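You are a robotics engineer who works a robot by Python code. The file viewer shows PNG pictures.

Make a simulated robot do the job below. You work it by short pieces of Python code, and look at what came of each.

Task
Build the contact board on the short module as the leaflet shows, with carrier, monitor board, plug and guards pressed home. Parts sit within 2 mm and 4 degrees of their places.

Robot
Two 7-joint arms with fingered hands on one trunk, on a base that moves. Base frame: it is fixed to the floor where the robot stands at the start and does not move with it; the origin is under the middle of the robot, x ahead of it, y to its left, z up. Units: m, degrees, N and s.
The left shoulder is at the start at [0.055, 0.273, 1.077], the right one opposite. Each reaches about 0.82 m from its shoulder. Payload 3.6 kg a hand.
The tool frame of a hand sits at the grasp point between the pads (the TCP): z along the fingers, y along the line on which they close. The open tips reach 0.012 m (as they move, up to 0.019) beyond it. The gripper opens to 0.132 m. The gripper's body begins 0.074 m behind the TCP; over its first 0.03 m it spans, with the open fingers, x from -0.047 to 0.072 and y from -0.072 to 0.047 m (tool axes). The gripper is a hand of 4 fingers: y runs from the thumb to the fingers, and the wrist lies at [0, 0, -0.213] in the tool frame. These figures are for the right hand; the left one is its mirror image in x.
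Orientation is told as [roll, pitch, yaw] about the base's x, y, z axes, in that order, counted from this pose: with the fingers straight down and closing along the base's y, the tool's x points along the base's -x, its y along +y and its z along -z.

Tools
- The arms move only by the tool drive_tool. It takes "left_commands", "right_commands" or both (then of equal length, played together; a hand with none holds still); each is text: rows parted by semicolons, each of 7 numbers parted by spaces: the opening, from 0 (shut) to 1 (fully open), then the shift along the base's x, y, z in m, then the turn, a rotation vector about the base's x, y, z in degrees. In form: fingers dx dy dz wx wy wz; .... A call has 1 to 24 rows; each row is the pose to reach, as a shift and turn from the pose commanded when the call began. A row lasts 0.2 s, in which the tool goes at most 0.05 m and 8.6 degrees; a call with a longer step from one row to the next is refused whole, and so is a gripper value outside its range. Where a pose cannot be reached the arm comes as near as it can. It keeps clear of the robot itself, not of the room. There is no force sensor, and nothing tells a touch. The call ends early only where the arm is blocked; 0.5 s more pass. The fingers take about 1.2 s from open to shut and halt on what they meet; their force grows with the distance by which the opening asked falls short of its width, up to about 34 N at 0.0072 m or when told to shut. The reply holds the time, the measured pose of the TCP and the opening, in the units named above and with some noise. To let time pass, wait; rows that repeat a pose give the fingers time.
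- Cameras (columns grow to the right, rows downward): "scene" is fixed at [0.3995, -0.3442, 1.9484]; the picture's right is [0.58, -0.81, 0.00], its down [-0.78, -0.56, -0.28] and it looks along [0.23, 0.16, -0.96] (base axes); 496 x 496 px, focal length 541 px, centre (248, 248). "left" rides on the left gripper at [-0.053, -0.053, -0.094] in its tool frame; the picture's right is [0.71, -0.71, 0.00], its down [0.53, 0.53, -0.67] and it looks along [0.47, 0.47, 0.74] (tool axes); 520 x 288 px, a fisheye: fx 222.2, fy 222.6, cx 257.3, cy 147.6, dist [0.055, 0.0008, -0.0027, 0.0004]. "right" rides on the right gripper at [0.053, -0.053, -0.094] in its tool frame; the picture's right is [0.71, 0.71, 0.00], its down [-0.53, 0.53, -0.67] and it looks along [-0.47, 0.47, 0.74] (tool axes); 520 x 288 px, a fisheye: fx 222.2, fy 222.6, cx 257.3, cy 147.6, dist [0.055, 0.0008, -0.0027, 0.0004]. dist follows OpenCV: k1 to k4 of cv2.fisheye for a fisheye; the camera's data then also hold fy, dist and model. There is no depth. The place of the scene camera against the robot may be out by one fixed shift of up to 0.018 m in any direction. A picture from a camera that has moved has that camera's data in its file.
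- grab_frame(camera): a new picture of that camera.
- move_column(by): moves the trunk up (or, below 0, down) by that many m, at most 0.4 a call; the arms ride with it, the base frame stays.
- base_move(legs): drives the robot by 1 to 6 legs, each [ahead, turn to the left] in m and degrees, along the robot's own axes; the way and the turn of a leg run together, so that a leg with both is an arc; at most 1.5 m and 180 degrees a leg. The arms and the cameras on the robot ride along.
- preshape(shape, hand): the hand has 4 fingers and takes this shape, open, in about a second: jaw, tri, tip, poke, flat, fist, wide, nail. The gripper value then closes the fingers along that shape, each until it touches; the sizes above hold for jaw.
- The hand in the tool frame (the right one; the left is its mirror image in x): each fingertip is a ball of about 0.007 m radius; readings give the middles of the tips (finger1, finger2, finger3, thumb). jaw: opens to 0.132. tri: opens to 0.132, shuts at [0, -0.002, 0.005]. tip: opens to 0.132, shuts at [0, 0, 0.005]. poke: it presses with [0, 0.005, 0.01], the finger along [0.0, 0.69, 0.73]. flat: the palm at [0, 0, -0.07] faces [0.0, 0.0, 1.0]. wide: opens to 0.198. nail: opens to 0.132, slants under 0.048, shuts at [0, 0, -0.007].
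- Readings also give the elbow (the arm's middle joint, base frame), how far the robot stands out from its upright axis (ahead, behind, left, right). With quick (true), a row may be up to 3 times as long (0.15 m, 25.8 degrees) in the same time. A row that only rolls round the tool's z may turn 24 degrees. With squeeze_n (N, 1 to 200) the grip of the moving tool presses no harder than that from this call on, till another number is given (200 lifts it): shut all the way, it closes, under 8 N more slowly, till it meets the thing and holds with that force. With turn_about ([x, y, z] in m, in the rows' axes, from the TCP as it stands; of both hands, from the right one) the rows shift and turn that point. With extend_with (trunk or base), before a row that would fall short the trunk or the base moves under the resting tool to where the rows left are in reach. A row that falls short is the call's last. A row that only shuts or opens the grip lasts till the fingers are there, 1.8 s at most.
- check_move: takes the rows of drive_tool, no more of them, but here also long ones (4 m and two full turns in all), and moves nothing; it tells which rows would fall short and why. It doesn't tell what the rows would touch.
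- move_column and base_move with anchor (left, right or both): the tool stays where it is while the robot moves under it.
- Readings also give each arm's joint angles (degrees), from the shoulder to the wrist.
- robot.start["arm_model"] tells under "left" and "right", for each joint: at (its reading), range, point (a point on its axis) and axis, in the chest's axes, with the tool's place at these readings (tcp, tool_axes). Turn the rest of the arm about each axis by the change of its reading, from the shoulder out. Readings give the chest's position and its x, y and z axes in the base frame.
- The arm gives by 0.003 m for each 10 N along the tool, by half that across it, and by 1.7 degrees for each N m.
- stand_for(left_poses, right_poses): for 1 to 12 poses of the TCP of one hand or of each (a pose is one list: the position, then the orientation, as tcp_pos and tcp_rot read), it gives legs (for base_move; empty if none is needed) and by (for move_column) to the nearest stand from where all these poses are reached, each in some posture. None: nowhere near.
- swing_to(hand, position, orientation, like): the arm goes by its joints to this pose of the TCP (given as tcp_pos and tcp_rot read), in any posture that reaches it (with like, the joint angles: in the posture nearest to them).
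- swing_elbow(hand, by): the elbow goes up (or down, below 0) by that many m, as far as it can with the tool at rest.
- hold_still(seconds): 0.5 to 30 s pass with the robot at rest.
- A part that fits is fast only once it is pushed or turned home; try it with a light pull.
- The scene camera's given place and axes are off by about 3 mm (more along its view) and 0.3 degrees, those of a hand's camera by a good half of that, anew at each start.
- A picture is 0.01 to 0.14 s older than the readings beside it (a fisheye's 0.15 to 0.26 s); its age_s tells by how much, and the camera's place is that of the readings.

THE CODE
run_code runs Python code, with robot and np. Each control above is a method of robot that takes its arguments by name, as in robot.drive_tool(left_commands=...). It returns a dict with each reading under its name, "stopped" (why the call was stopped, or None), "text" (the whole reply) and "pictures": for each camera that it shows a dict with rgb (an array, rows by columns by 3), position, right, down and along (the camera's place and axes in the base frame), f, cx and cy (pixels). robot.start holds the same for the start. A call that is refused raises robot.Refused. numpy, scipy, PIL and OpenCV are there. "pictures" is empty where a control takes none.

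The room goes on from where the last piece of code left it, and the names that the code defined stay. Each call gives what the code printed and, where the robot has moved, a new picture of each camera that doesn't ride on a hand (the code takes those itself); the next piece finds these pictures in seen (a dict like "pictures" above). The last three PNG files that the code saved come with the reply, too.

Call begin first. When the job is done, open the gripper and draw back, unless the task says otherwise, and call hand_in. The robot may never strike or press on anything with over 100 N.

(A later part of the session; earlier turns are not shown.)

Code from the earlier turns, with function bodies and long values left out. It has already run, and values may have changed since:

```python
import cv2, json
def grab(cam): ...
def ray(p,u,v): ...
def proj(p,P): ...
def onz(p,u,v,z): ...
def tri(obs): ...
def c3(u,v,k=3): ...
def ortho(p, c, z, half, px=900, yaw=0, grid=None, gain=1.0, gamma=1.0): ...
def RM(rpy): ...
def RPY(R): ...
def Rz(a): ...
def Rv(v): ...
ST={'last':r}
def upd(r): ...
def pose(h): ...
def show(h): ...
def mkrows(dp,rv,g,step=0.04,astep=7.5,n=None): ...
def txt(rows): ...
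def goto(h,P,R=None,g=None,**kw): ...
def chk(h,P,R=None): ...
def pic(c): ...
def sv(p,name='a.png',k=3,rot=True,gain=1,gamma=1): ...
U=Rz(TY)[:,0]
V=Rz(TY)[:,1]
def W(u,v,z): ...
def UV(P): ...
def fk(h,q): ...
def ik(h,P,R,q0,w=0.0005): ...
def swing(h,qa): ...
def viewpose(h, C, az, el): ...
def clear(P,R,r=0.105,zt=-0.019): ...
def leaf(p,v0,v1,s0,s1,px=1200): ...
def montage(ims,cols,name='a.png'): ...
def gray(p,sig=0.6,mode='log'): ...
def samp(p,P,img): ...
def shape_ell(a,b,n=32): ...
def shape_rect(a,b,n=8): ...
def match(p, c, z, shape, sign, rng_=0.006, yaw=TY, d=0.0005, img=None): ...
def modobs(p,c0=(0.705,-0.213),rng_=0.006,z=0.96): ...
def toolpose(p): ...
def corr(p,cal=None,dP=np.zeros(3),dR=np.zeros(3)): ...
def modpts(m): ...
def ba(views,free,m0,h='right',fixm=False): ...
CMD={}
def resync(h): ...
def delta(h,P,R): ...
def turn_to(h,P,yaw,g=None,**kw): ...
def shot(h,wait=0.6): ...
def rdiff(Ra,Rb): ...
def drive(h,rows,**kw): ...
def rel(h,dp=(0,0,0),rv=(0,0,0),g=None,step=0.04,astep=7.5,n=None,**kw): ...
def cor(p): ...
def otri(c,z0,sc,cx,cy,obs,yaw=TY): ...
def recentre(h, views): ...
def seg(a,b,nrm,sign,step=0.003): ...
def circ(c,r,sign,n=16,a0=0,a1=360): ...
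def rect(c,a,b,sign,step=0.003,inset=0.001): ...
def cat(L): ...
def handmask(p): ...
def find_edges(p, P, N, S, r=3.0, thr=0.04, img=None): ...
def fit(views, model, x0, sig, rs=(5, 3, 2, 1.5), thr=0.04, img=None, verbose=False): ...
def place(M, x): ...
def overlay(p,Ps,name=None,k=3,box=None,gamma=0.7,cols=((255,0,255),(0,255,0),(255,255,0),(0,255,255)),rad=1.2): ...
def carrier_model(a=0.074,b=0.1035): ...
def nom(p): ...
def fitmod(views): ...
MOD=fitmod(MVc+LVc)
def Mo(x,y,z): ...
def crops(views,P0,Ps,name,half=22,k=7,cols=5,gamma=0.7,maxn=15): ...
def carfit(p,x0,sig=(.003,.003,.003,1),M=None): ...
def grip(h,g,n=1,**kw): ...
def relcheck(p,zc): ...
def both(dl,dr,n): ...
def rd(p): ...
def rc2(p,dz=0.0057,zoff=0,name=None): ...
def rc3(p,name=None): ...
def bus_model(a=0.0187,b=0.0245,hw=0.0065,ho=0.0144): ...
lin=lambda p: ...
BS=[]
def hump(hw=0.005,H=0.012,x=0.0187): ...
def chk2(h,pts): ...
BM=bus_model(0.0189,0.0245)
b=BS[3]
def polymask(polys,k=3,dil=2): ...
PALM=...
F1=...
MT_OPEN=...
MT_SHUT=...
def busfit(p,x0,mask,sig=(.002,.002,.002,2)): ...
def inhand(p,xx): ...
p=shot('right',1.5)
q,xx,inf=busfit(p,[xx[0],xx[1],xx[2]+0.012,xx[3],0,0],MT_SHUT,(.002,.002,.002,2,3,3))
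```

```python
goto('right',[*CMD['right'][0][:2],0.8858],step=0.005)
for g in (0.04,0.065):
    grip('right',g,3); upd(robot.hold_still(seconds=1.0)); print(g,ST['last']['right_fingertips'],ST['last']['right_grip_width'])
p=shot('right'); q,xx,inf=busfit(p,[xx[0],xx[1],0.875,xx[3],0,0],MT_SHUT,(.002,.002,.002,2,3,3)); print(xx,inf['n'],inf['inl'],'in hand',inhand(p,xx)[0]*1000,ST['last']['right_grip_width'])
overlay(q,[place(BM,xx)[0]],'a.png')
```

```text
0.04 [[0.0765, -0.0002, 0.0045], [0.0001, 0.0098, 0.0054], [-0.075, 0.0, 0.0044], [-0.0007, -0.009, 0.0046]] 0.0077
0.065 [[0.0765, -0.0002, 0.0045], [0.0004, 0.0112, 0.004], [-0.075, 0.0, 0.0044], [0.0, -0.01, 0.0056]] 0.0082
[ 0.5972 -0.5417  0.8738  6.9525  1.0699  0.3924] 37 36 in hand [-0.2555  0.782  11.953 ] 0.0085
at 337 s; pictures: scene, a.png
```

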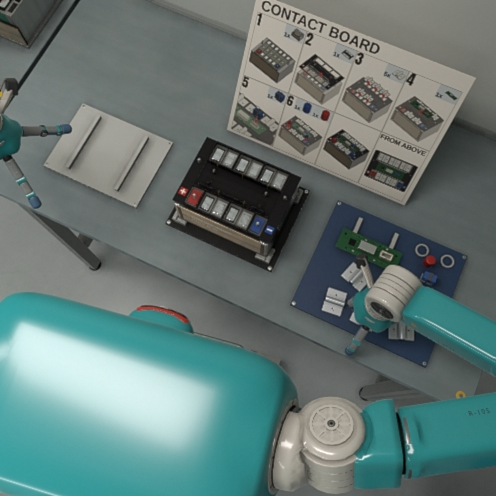

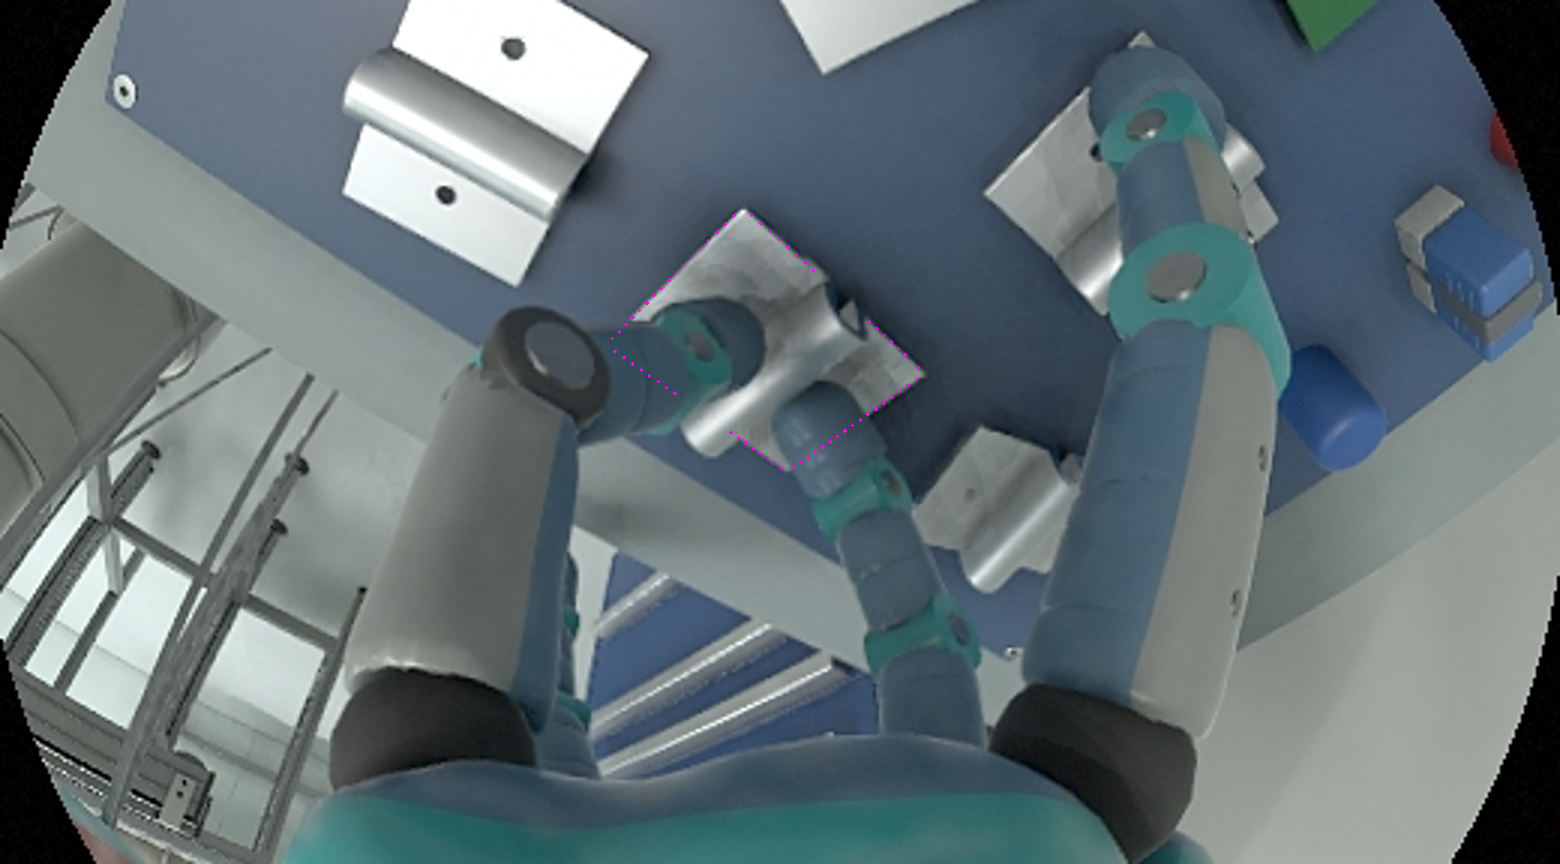

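```python
rel('right',(0,0,-0.0013)); grip('right',0.19,3); print(ST['last']['right_fingertips'])
rel('right',(0,0,0.05),step=0.01)
upd(robot.preshape(shape='jaw',hand='right')); grip('right',0.22,2,squeeze_n=7)
b=np.array([0.5972,-0.5415,0.8724,6.95])
turn_to('right',W(b[0],b[1],0.93),b[3]+135)
goto('right',W(b[0],b[1],0.90),step=0.015)
p=shot('right'); q,xx,inf=busfit(p,b,None); print(xx,inf['n'],inf['inl'],inf['sd'],p['tips'])
overlay(q,[place(BM,xx)[0]],'a.png')
```

```text
[[0.0958, -0.0001, -0.0085], [-0.0006, 0.0199, 0.0053], [-0.096, -0.0001, -0.0091], [0.0005, -0.0188, 0.0047]]
[ 0.5971 -0.5409  0.8723  6.5521] 41 41 [0.0001 0.0001 0.0002 0.1486] [[ 0.0206  0.      0.0056]
 [ 0.0006  0.0208  0.0048]
 [-0.0211 -0.0007  0.0051]
 [ 0.0004 -0.021   0.0053]]
at 348 s; pictures: scene, a.png
```

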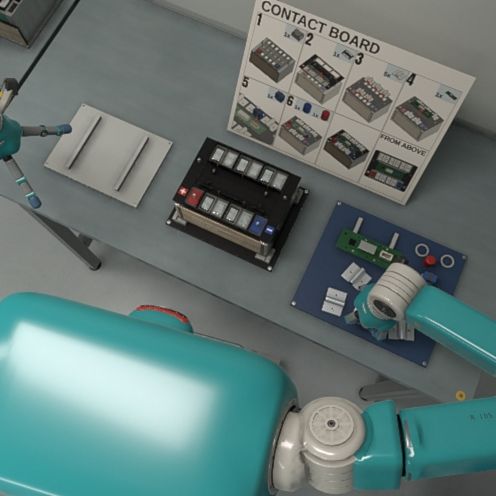

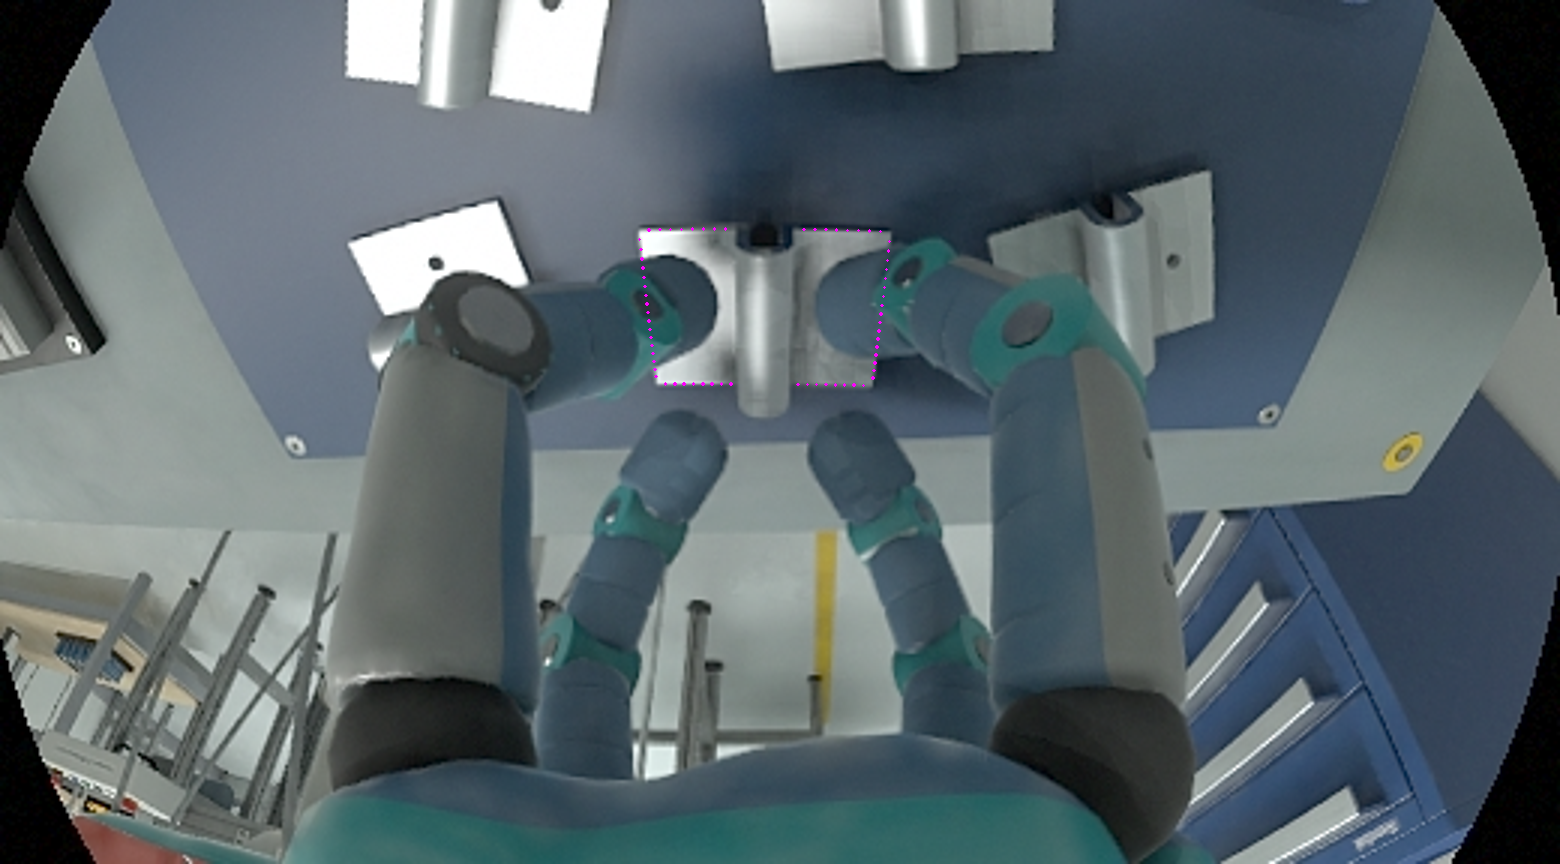

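```python
goto('right',W(xx[0],xx[1],xx[2]+0.0127),[0,0,xx[3]+135],step=0.005)
p0=shot('right')
grip('right',0.0,1,squeeze_n=7)
p1=shot('right'); print(ST['last']['right_grip_width'],p1['tips'])
rel('right',(0,0,0.012),step=0.004)
p=shot('right'); print(ST['last']['right_grip_width'],p['tips'])
montage([overlay(a,[],None,5,(170,50,350,190)) for a in (p0,p1)],2,'a.png'); sv(p,'b.png')
```

```text
0.0168 [[ 0.0152  0.      0.0036]
 [ 0.      0.0139  0.0042]
 [-0.0138  0.0004  0.0047]
 [-0.0001 -0.0132  0.0048]]
0.0174 [[ 0.0152  0.      0.0036]
 [ 0.      0.0139  0.0042]
 [-0.0137  0.0001  0.0041]
 [-0.0001 -0.0132  0.0048]]
at 353 s; pictures: scene, a.png, b.png
```

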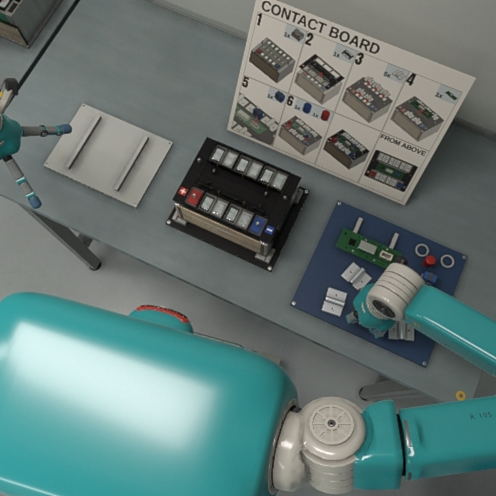

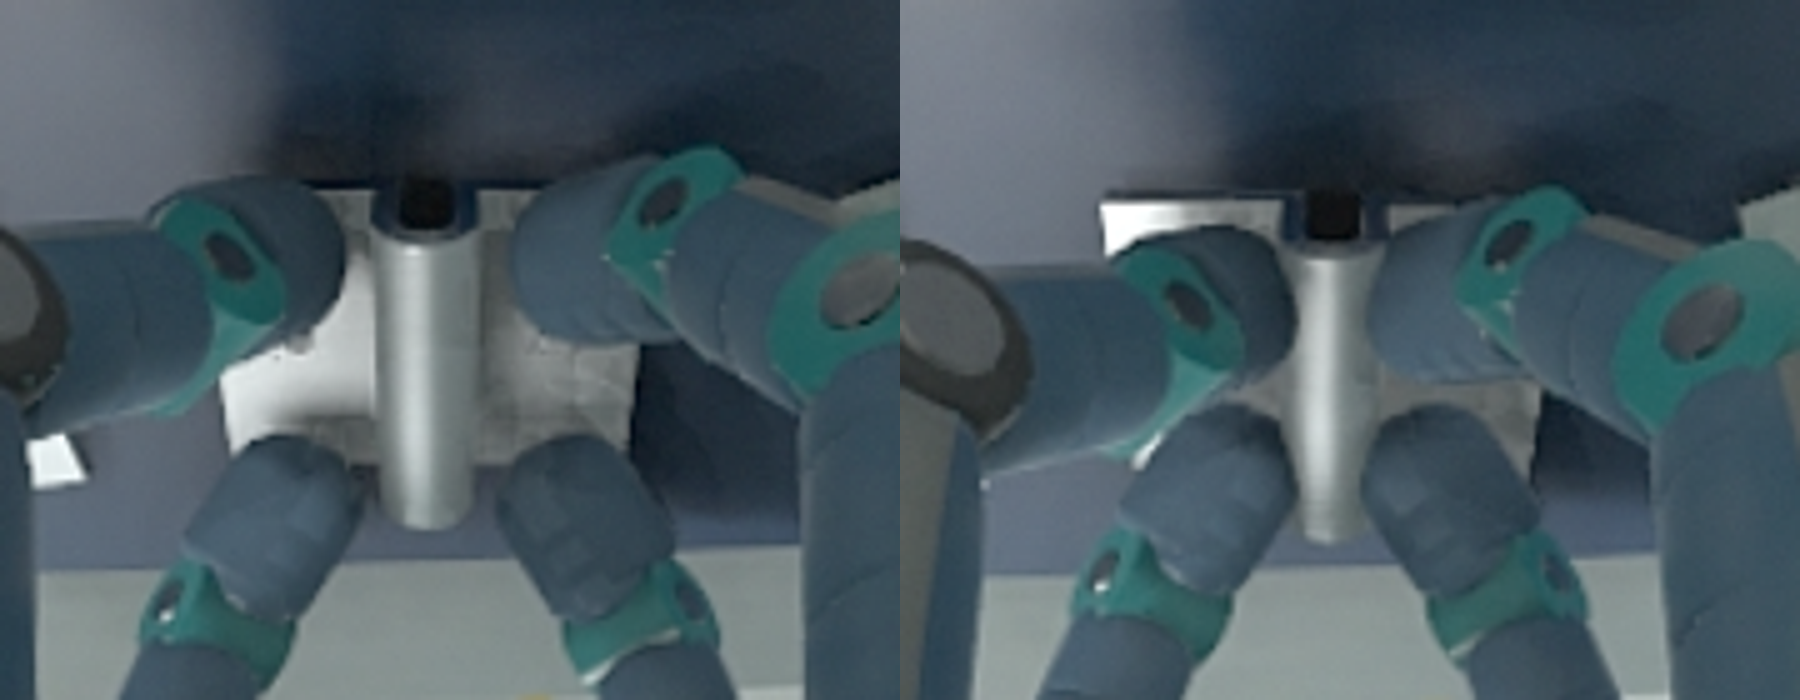

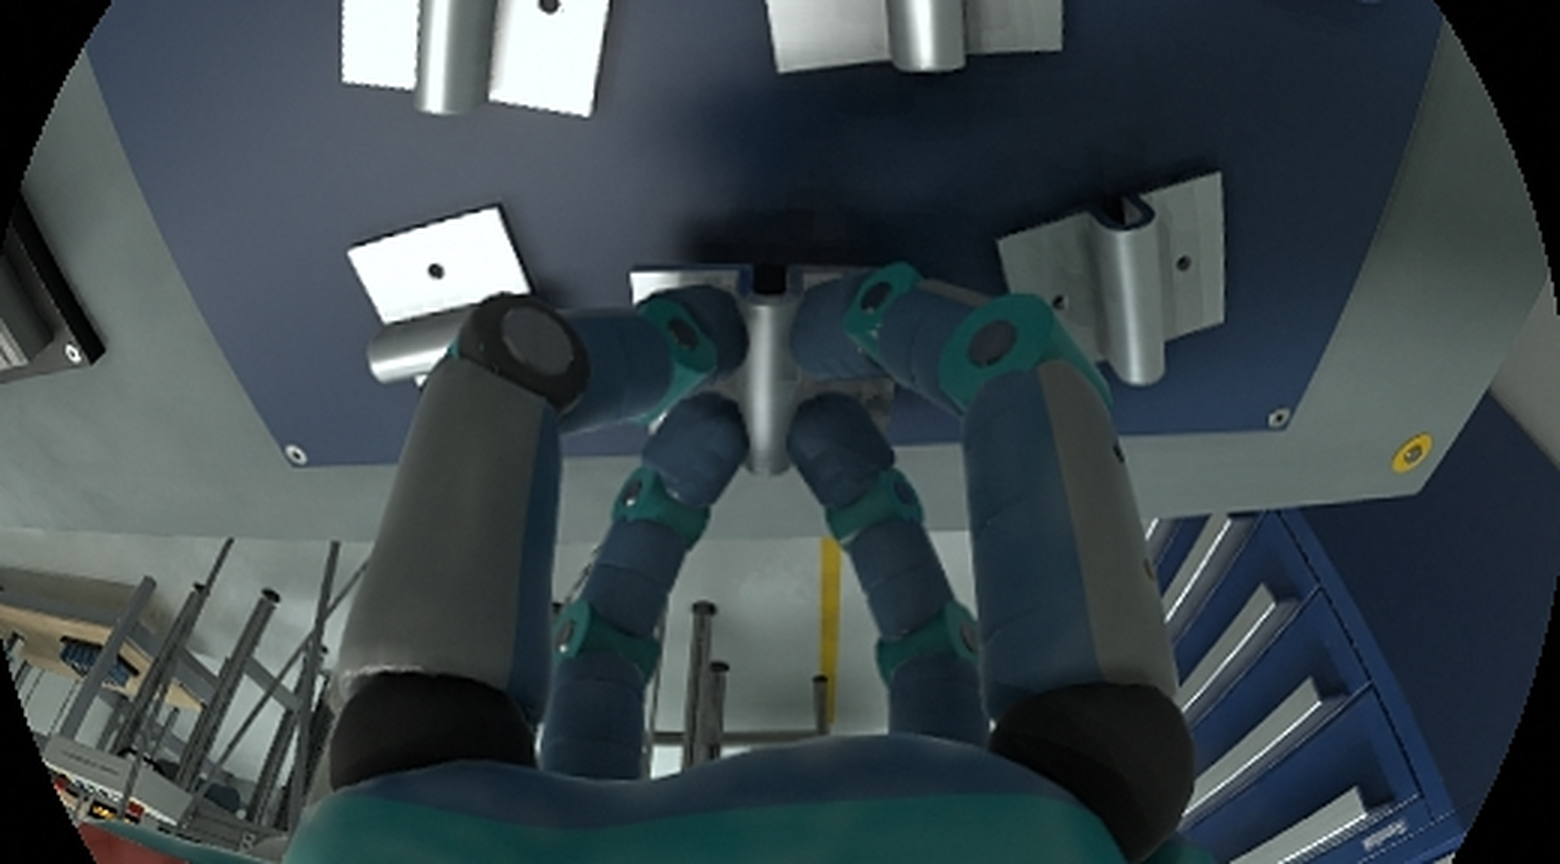

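```python
MJ=polymask([PALM,[(338,700),(372,560),(425,395),(445,350),(470,305),(510,292),(560,308),(640,305),(665,290),(715,285),(745,315),(745,350),(720,378),(660,420),(565,435),(555,560),(540,740)],
 [(790,335),(805,295),(850,278),(875,275),(895,260),(920,275),(980,298),(1030,295),(1065,330),(1110,400),(1150,540),(1195,700),(1195,750),(985,745),(965,415),(895,378),(825,375),(795,360)],
 [(640,470),(665,415),(705,392),(740,405),(748,450),(710,520),(680,590),(655,660),(645,780),(540,780),(550,630),(610,510)],
 [(787,435),(800,400),(840,392),(875,420),(895,465),(920,500),(965,600),(985,745),(890,745),(875,650),(830,525),(800,480)]],dil=1)
def bus_model2(a=0.0189,b=0.0245,hw=0.0065,st=0.001):
    L=[seg((-a+.001,s*b,0),(a-.001,s*b,0),(0,s,0),1,st) for s in (1,-1)]
    L+=[seg((t*a,s*hw,0),(t*a,s*(b-.001),0),(t,0,0),1,st) for s in (1,-1) for t in (1,-1)]
    return cat(L)
BM2=bus_model2()
def held(p,name=None,z0=0.0115):
    q=nom(p); q['mask']=MJ; c=UV(q['P']+q['Rt']@np.array([0,0,z0])); yaw=RPY(q['Rt'])[2]%360-135
    xx,inf=fit([q],lambda x,i:place(BM2,x),[*c,yaw],(.0015,.0015,.0015,1.5),img=lin,thr=0.03,rs=(3,2,1.5))
    print('held: rel TCP',np.round((xx[:3]-UV(q['P']))*1000,2),'yaw %.2f'%(xx[3]-yaw),inf['n'],inf['inl'],np.round(inf['sd']*[1e3,1e3,1e3,1],2))
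    if name: overlay(q,[place(BM2,xx)[0]],name,k=6,box=(170,50,350,190))
    return inhand(p,xx)
hp,hR=held(p,'a.png'); held(p1)
FILLED=set()
def asm_model():
    L=[]
    for i,pk in ((0,0),(2,1),(4,2)):
        if pk not in FILLED: L.append(rect((0.0509,(2.5-i)*0.0268,0.0002),0.0147,0.0095,-1,0.002))
    L+=[seg((-0.072,s*0.1035,0.0057),(0.072,s*0.1035,0.0057),(0,s,0),-1,0.003) for s in (1,-1)]
    L+=[seg((t*0.0738,s*0.084,0.0057),(t*0.0738,s*0.1015,0.0057),(t,0,0),-1,0.002) for s in (1,-1) for t in (1,-1)]
    L+=[rect((-0.051,s*0.0925,0.0057),0.0078,0.0078,1,0.002) for s in (1,-1)]
    for i,pk in ((1,3),(3,4)):
        if pk not in FILLED: L.append(seg((-0.0656,(2.5-i)*0.0268-0.008,0.0002),(-0.0656,(2.5-i)*0.0268+0.008,0.0002),(-1,0,0),-1,0.002))
    return cat(L)
def busmask(q,hp,hR,base):
    P=np.array([[a*0.021,b*0.0265,z] for a in (1,-1) for b in (1,-1) for z in (0,-0.002)])
    Pw=q['P']+(hp+P@hR.T)@q['Rt'].T; m=base.astype(np.uint8).copy()
    cv2.fillConvexPoly(m,cv2.convexHull(np.round(proj(q,Pw)).astype(np.int32)),1); return m>0
def modfit(p,mask,name=None,M=None,x0=None):
    q=nom(p); q['mask']=mask; M=M or asm_model()
    xm,inf=fit([q],lambda x,i:place(M,x),MOD[:4] if x0 is None else x0,(.002,.002,.002,.3),rs=(4,3,2,1.5))
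    print('module off',np.round((xm-MOD[:4])*[1e3,1e3,1e3,1],2),inf['n'],inf['inl'],np.round(inf['sd']*[1e3,1e3,1e3,1],2))
    if name:
        ok=inf['E'][0][2]; P=place(M,xm)[0]; overlay(q,[P[ok],P[~ok]],name,cols=((0,255,0),(255,0,0)))
    return xm
def target(xm,loc,hp,hR,dyaw=0):
    Ro=Rz(xm[3]+dyaw); Pt=W(*xm[:3])+Rz(xm[3])@np.array(loc)
    yaw=xm[3]+dyaw-np.degrees(np.arctan2(*( (RM([0,0,0])@hR)[[1,0],0])))
    Rt=RM([0,0,yaw]); return Pt-Rt@hp,Rt
POCK=[(0.0506,0.0536),(0.0506,0),(0.0506,-0.0536),(-0.0506,0.0268),(-0.0506,-0.0268)]
goto('right',[*CMD['right'][0][:2],1.02],step=0.025)
P,R=target(MOD[:4],(*POCK[0],0.04),hp,hR); print(UV(P),RPY(R))
chk2('right',[(P,R),(P-[0,0,0.037],R)])
```

```text
held: rel TCP [ -0.92  -0.6  -12.86] yaw 1.50 40 38 [0.19 0.08 0.37 0.17]
held: rel TCP [ -0.42  -0.55 -10.57] yaw -1.05 44 42 [0.15 0.05 0.28 0.2 ]
[ 0.7576 -0.1585  1.0155] [  0.       0.     143.2172]
every row is in reach
at 354 s; pictures: scene, a.png
```

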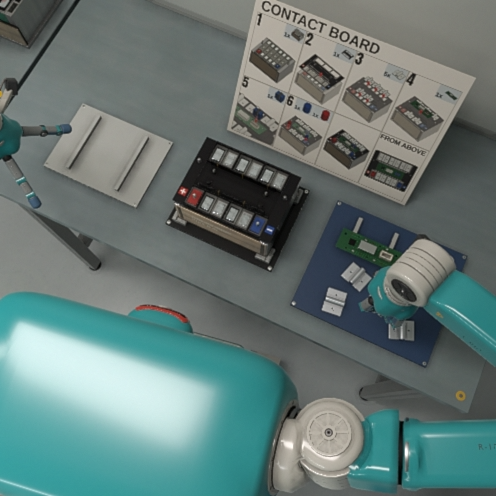

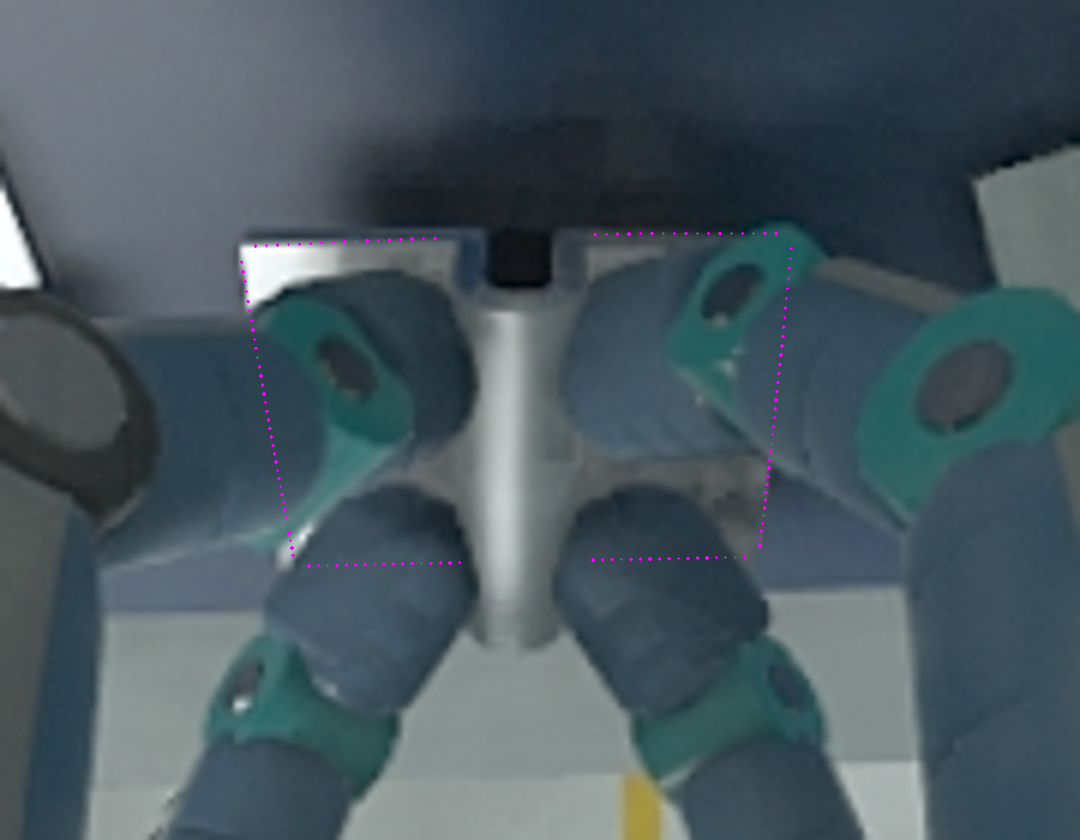

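```python
BM3=cat([seg((-0.018,0.0245,0),(0.018,0.0245,0),(0,1,0),1,0.001),seg((-0.018,-0.0245,0),(0.018,-0.0245,0),(0,-1,0),1,0.001),
  seg((0.0189,0.007,0),(0.0189,0.0235,0),(1,0,0),1,0.001)])
def held(p,name=None,z0=0.0113):
    q=nom(p); q['mask']=MJ; c=UV(q['P']+q['Rt']@np.array([0,0,z0])); yaw=RPY(q['Rt'])[2]%360-135
    xx,inf=fit([q],lambda x,i:place(BM3,x),[c[0]-0.0005,c[1]-0.0003,c[2],yaw],(.0015,.001,.0002,0.08),img=lin,thr=0.03,rs=(3,2,1.5))
    print('held: rel TCP',np.round((xx[:3]-UV(q['P']))*1000,2),'yaw %.2f'%(xx[3]-yaw),inf['n'],inf['inl'])
    if name: overlay(q,[place(BM2,xx)[0]],name,k=6,box=(170,50,350,190))
    return inhand(p,xx)
held(p1); hp,hR=held(p)
P,R=target(MOD[:4],(*POCK[0],0.04),hp,hR)
goto('right',P+[0,0,0.005],R,step=0.03)
P,R=target(MOD[:4],(*POCK[0],0.022),hp,hR); goto('right',P,R,step=0.008)
p=shot('right'); hp,hR=held(p,'a.png'); q=nom(p)
xm=modfit(p,busmask(q,hp,hR,MJ),'b.png'); print(UV(cor(p)['P']-p['cP'])*1000)
```

```text
held: rel TCP [ -0.57  -0.58 -11.43] yaw -0.02 34 33
held: rel TCP [ -0.56  -0.55 -11.36] yaw -0.00 25 24
held: rel TCP [ -0.57  -0.54 -11.33] yaw -0.01 26 24
module off [ 0.74 -0.58  0.88 -0.03] 168 142 [0.05 0.06 0.06 0.04]
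[-0.2215  0.2379  0.7342]
at 360 s; pictures: scene, a.png, b.png
```

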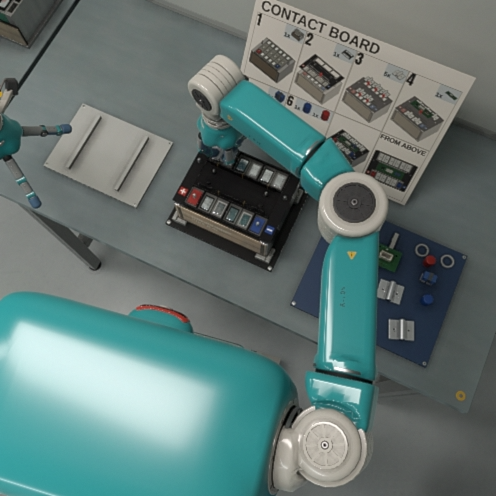

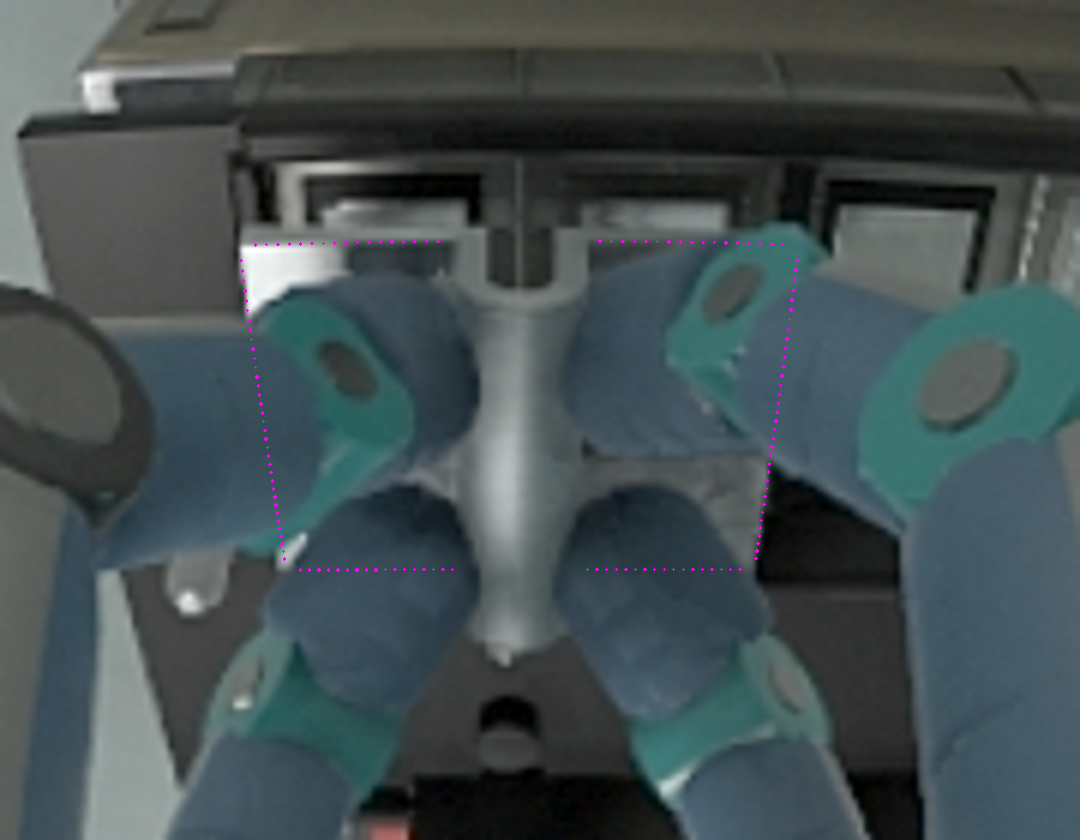

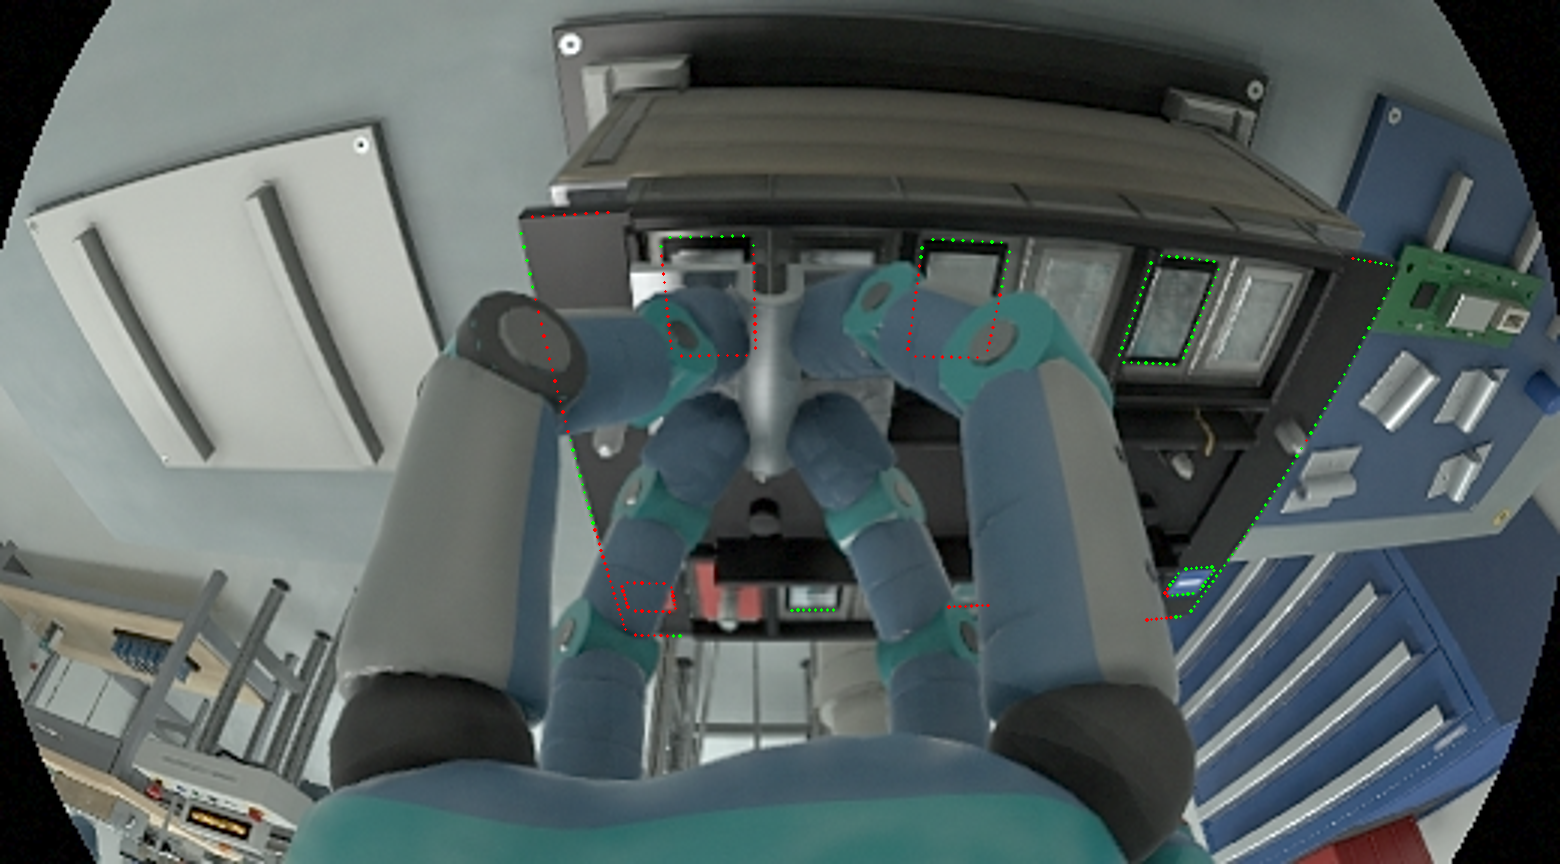

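```python
def step_to(loc,xm,hp,hR,step=0.003,name=None):
    P,R=target(xm,loc,hp,hR); goto('right',P,R,step=step)
    p=shot('right',0.5); q=nom(p)
    xm2=modfit(p,busmask(q,hp,hR,MJ),name,x0=xm)
    b=q['P']+q['Rt']@hp; l=Rz(xm2[3]).T@(b-W(*xm2[:3])); print('   link at',np.round(l*1000,2),'wanted',np.round(np.array(loc)*1000,2),'w',ST['last']['right_grip_width'])
    return p,xm2,l
p,xm,l=step_to((*POCK[0],0.013),xm,hp,hR)
for z in (0.009,0.007,0.0055,0.004,0.003,0.002):
    p,xm2,l=step_to((*POCK[0],z),xm,hp,hR,step=0.002)
    if l[2]-z>0.0007: break
    xm[:2]=xm2[:2]
held(p,'a.png');
```

```text
module off [ 1.08 -0.55  1.29 -0.02] 146 110 [0.07 0.07 0.06 0.07]
   link at [50.25 53.59 12.59] wanted [50.6 53.6 13. ] w 0.0175
module off [ 0.21  0.11  1.2  -0.04] 145 108 [0.1  0.1  0.08 0.08]
   link at [51.4  52.99  9.09] wanted [50.6 53.6  9. ] w 0.017
module off [-0.33  0.07 -0.3   0.1 ] 152 121 [0.08 0.09 0.07 0.07]
   link at [51.25 53.57  8.59] wanted [50.6 53.6  7. ] w 0.0172
held: rel TCP [ -0.52  -0.51 -11.35] yaw -0.01 26 25
at 364 s; pictures: scene, a.png
```

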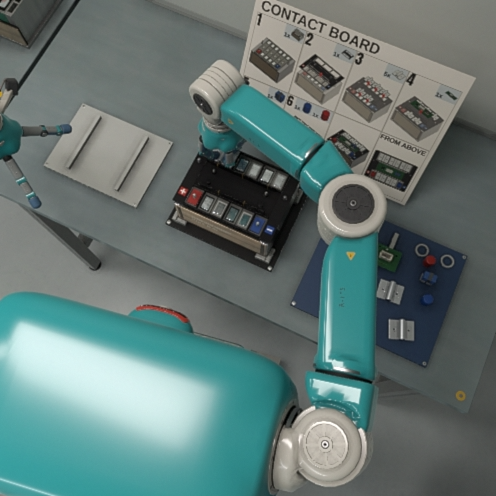

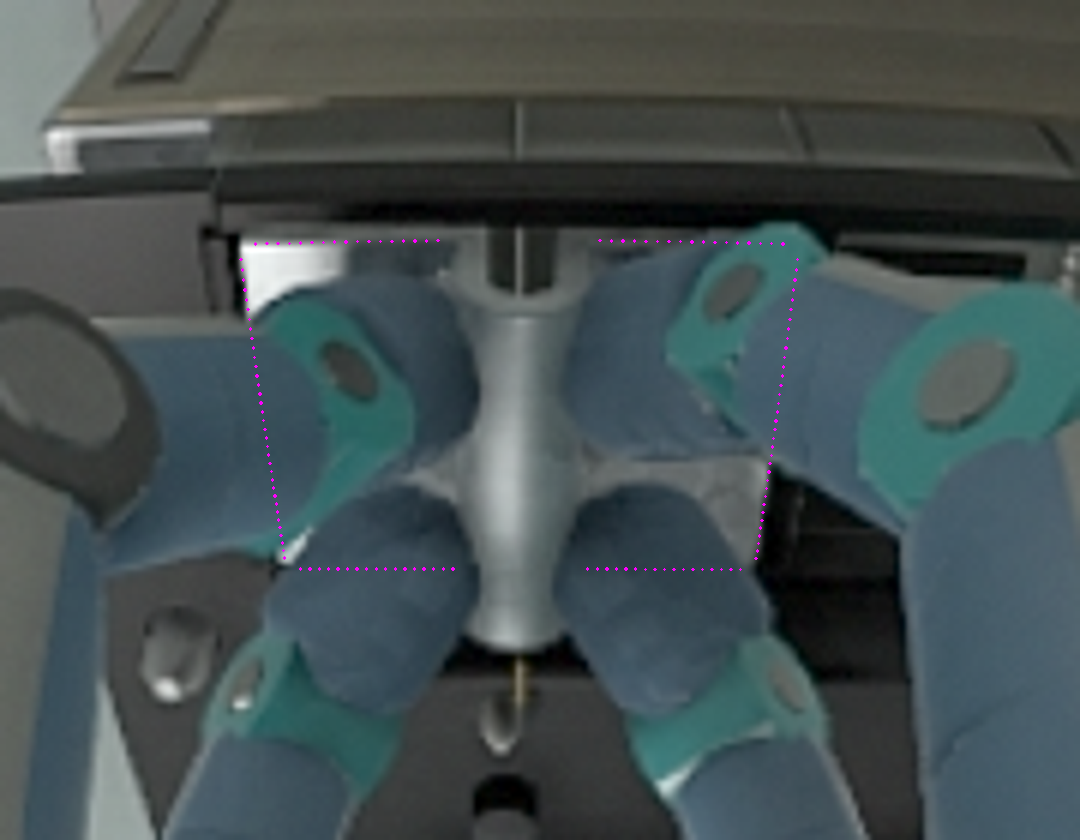

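```python
def look(xm,hp,hR,name=None):
    p=shot('right',0.5); q=nom(p)
    xm2=modfit(p,busmask(q,hp,hR,MJ),name,x0=xm)
    b=q['P']+q['Rt']@hp; l=Rz(xm2[3]).T@(b-W(*xm2[:3])); print('   link at',np.round(l*1000,2),'cmd',np.round(Rz(MOD[3]).T@(CMD['right'][0]-Mo(0,0,0))*1000,2),'w',ST['last']['right_grip_width'])
    return p,xm2,l
def Mv(x,y,z): return Rz(MOD[3])@np.array([x,y,z])
rel('right',Mv(0,0,0.0035)); p,xm,l=look(MOD[:4],hp,hR)
rel('right',Mv(0.0500-l[0],0.0536-l[1],0)); p,xm,l=look(xm,hp,hR)
for i in range(5):
    z0=l[2]; rel('right',Mv(0,0,-0.0015)); p,xm,l=look(xm,hp,hR)
    if z0-l[2]<0.0005: break
held(p,'a.png');
```

```text
module off [-0.1   0.45  1.54 -0.14] 149 117 [0.07 0.08 0.07 0.07]
   link at [50.79 53.38 10.25] cmd [51.39 54.24 23.11] w 0.017
module off [ 0.31  0.48  1.58 -0.06] 150 118 [0.07 0.07 0.06 0.06]
   link at [49.64 53.5  10.2 ] cmd [50.6  54.46 23.11] w 0.0169
module off [ 0.79 -0.28  1.2  -0.01] 155 121 [0.07 0.08 0.06 0.07]
   link at [49.19 54.2   9.09] cmd [50.6  54.46 21.61] w 0.0171
module off [0.67 0.05 0.93 0.02] 155 123 [0.07 0.09 0.07 0.06]
   link at [49.35 53.86  7.86] cmd [50.6  54.46 20.11] w 0.0178
module off [ 0.43  0.33  1.63 -0.14] 146 116 [0.08 0.1  0.07 0.07]
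   link at [49.44 53.71  5.65] cmd [50.6  54.46 18.61] w 0.0175
module off [ 0.41  0.55  0.89 -0.04] 142 119 [0.08 0.09 0.07 0.06]
   link at [49.57 53.41  4.89] cmd [50.6  54.46 17.11] w 0.0175
module off [ 0.65  0.42  0.35 -0.17] 142 108 [0.08 0.13 0.1  0.06]
   link at [49.19 53.63  3.94] cmd [50.6  54.46 15.61] w 0.0175
held: rel TCP [ 0.29 -0.95 -9.97] yaw 0.02 34 23
at 373 s; pictures: scene, a.png
```

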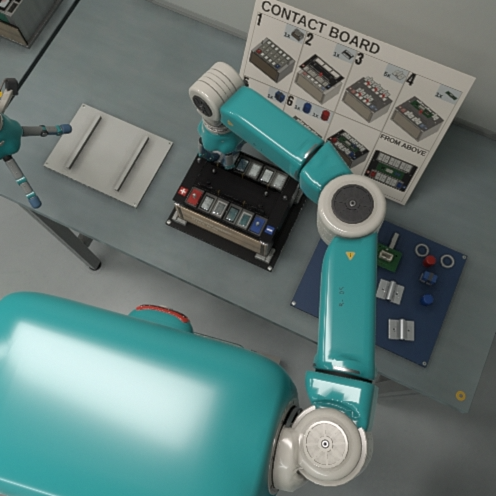

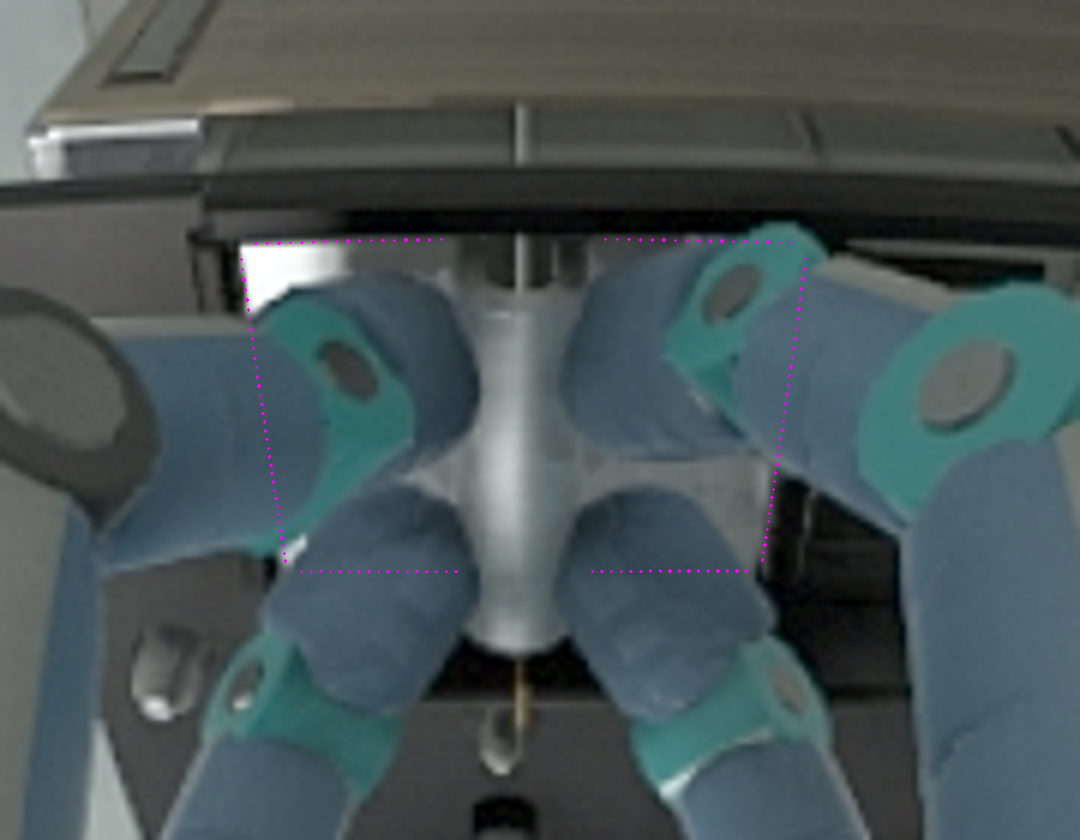

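```python
rel('right',Mv(0.0004,0,-0.001)); p,xm,l=look(xm,hp,hR)
rel('right',Mv(0,0,0.0012))
grip('right',0.175,3); print(ST['last']['right_fingertips'])
rel('right',Mv(0,0,0.012),step=0.004)
rel('right',Mv(0,0,0.018),g=0.6,step=0.006); FILLED.add(0)
p=shot('right'); xm=modfit(p,polymask([PALM]),None)
def linkcheck(p,xm,k,mask=None):
    q=nom(p); q['mask']=mask
    c=UV(W(*xm[:3])+Rz(xm[3])@np.array([*POCK[k],0.004]))
    xx,inf=fit([q],lambda x,i:place(BM,x),[*c,xm[3]],(.001,.001,.001,1),img=lin,thr=0.04,rs=(2.5,2,1.5))
    print('link',k,np.round(Rz(xm[3]).T@(W(*xx[:3])-W(*xm[:3]))*1000,2),'yaw %.2f'%(xx[3]-xm[3]),inf['n'],inf['inl']); return q,xx
q,xx=linkcheck(p,xm,0); overlay(q,[place(BM,xx)[0]],'a.png',k=5,box=(130,20,430,190))
```

```text
module off [ 1.14  0.66 -0.43 -0.23] 148 106 [0.09 0.14 0.11 0.07]
   link at [49.04 53.44  3.72] cmd [51.   54.46 14.61] w 0.0172
[[0.0166, -0.0001, 0.0042], [-0.0002, 0.0159, 0.0033], [-0.0171, 0.0001, 0.004], [-0.0001, -0.0169, 0.0037]]
module off [ 1.26 -0.25  1.59  0.29] 138 100 [0.1  0.06 0.08 0.08]
link 0 [50.44 53.85  5.95] yaw -0.10 50 36
at 379 s; pictures: scene, a.png
```

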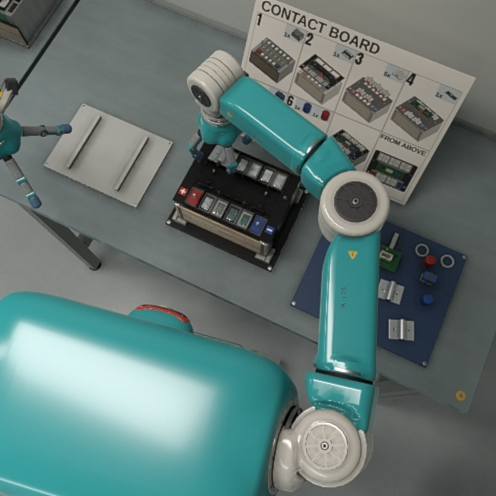

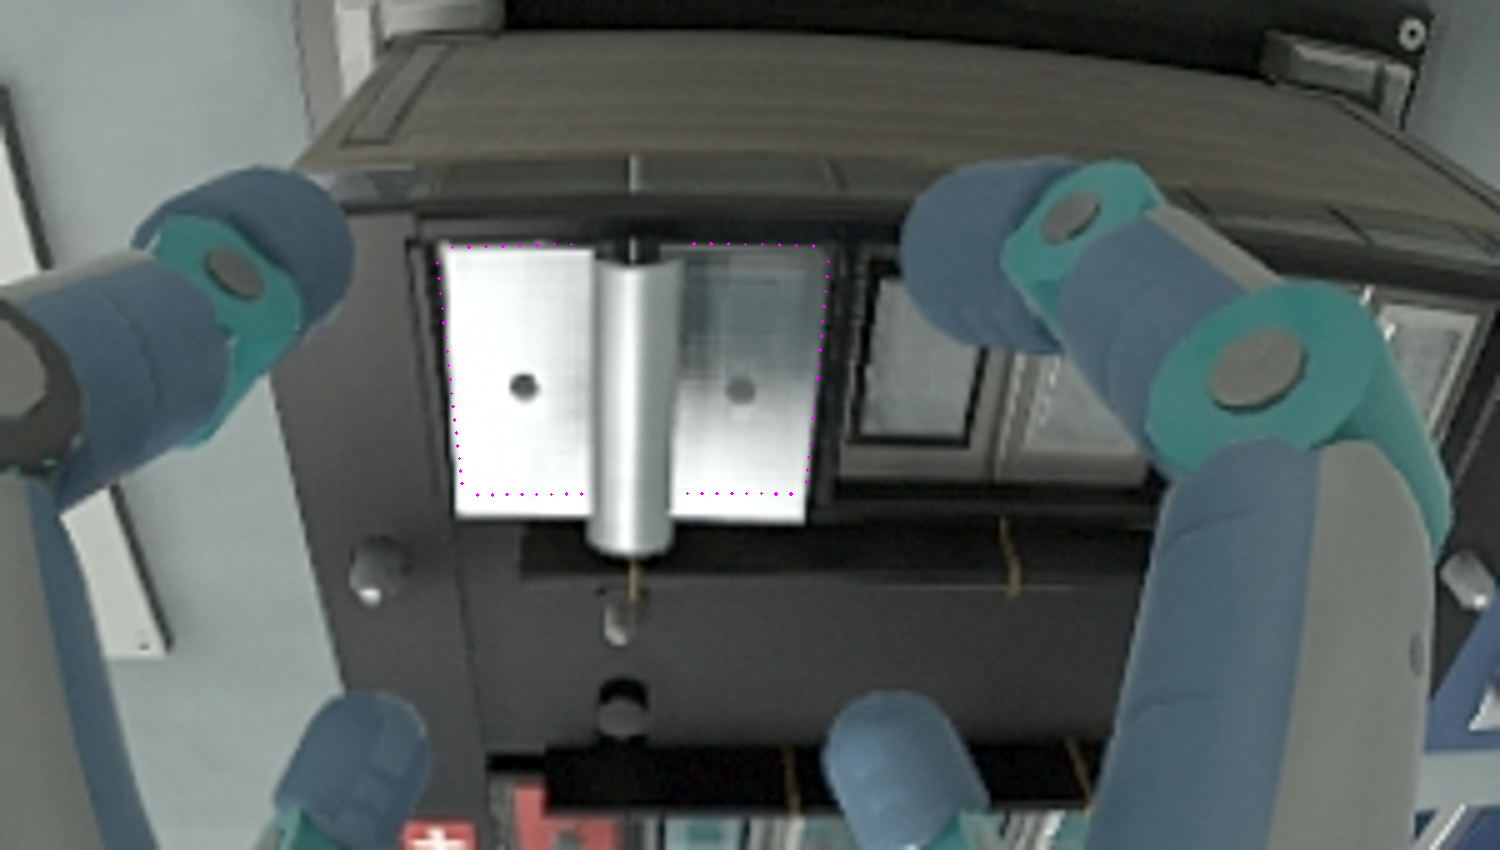

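```python
BMH=cat([BM,circ((0,0.0144,0),0.0018,-1,10),circ((0,-0.0144,0),0.0018,-1,10)])
def linkcheck(p,xm,k,mask=None,x0=None):
    q=nom(p); q['mask']=mask
    c=UV(W(*xm[:3])+Rz(xm[3])@np.array([*POCK[k],0.004]))
    xx,inf=fit([q],lambda x,i:place(BMH,x),[*c,xm[3],0,0] if x0 is None else x0,(.002,.001,.002,1,2,6),img=lin,thr=0.04,rs=(5,4,3,2,1.5))
    print('link',k,np.round(Rz(xm[3]).T@(W(*xx[:3])-W(*xm[:3]))*1000,2),'yaw %.2f'%(xx[3]-xm[3]),'tilt',np.round(xx[4:],1),inf['n'],inf['inl']); return q,xx
q,xx=linkcheck(p,xm,0); overlay(q,[place(BMH,xx)[0]],'a.png',k=5,box=(130,20,430,190))
turn_to('right',Mo(0.05,0.03,0.05),54.7,g=1.0)
p=shot('right'); xm=modfit(p,polymask([PALM]),None); q,xx=linkcheck(p,xm,0); overlay(q,[place(BMH,xx)[0]],'b.png',k=5,box=(130,20,430,190))
```

```text
link 0 [48.96 53.94  6.44] yaw -1.73 tilt [ 0.7 10.4] 84 78
module off [0.43 0.71 0.81 0.03] 102 89 [0.06 0.14 0.11 0.1 ]
link 0 [49.46 54.46  6.52] yaw -1.63 tilt [ 0.6 10.2] 84 77
at 383 s; pictures: scene, a.png, b.png
```

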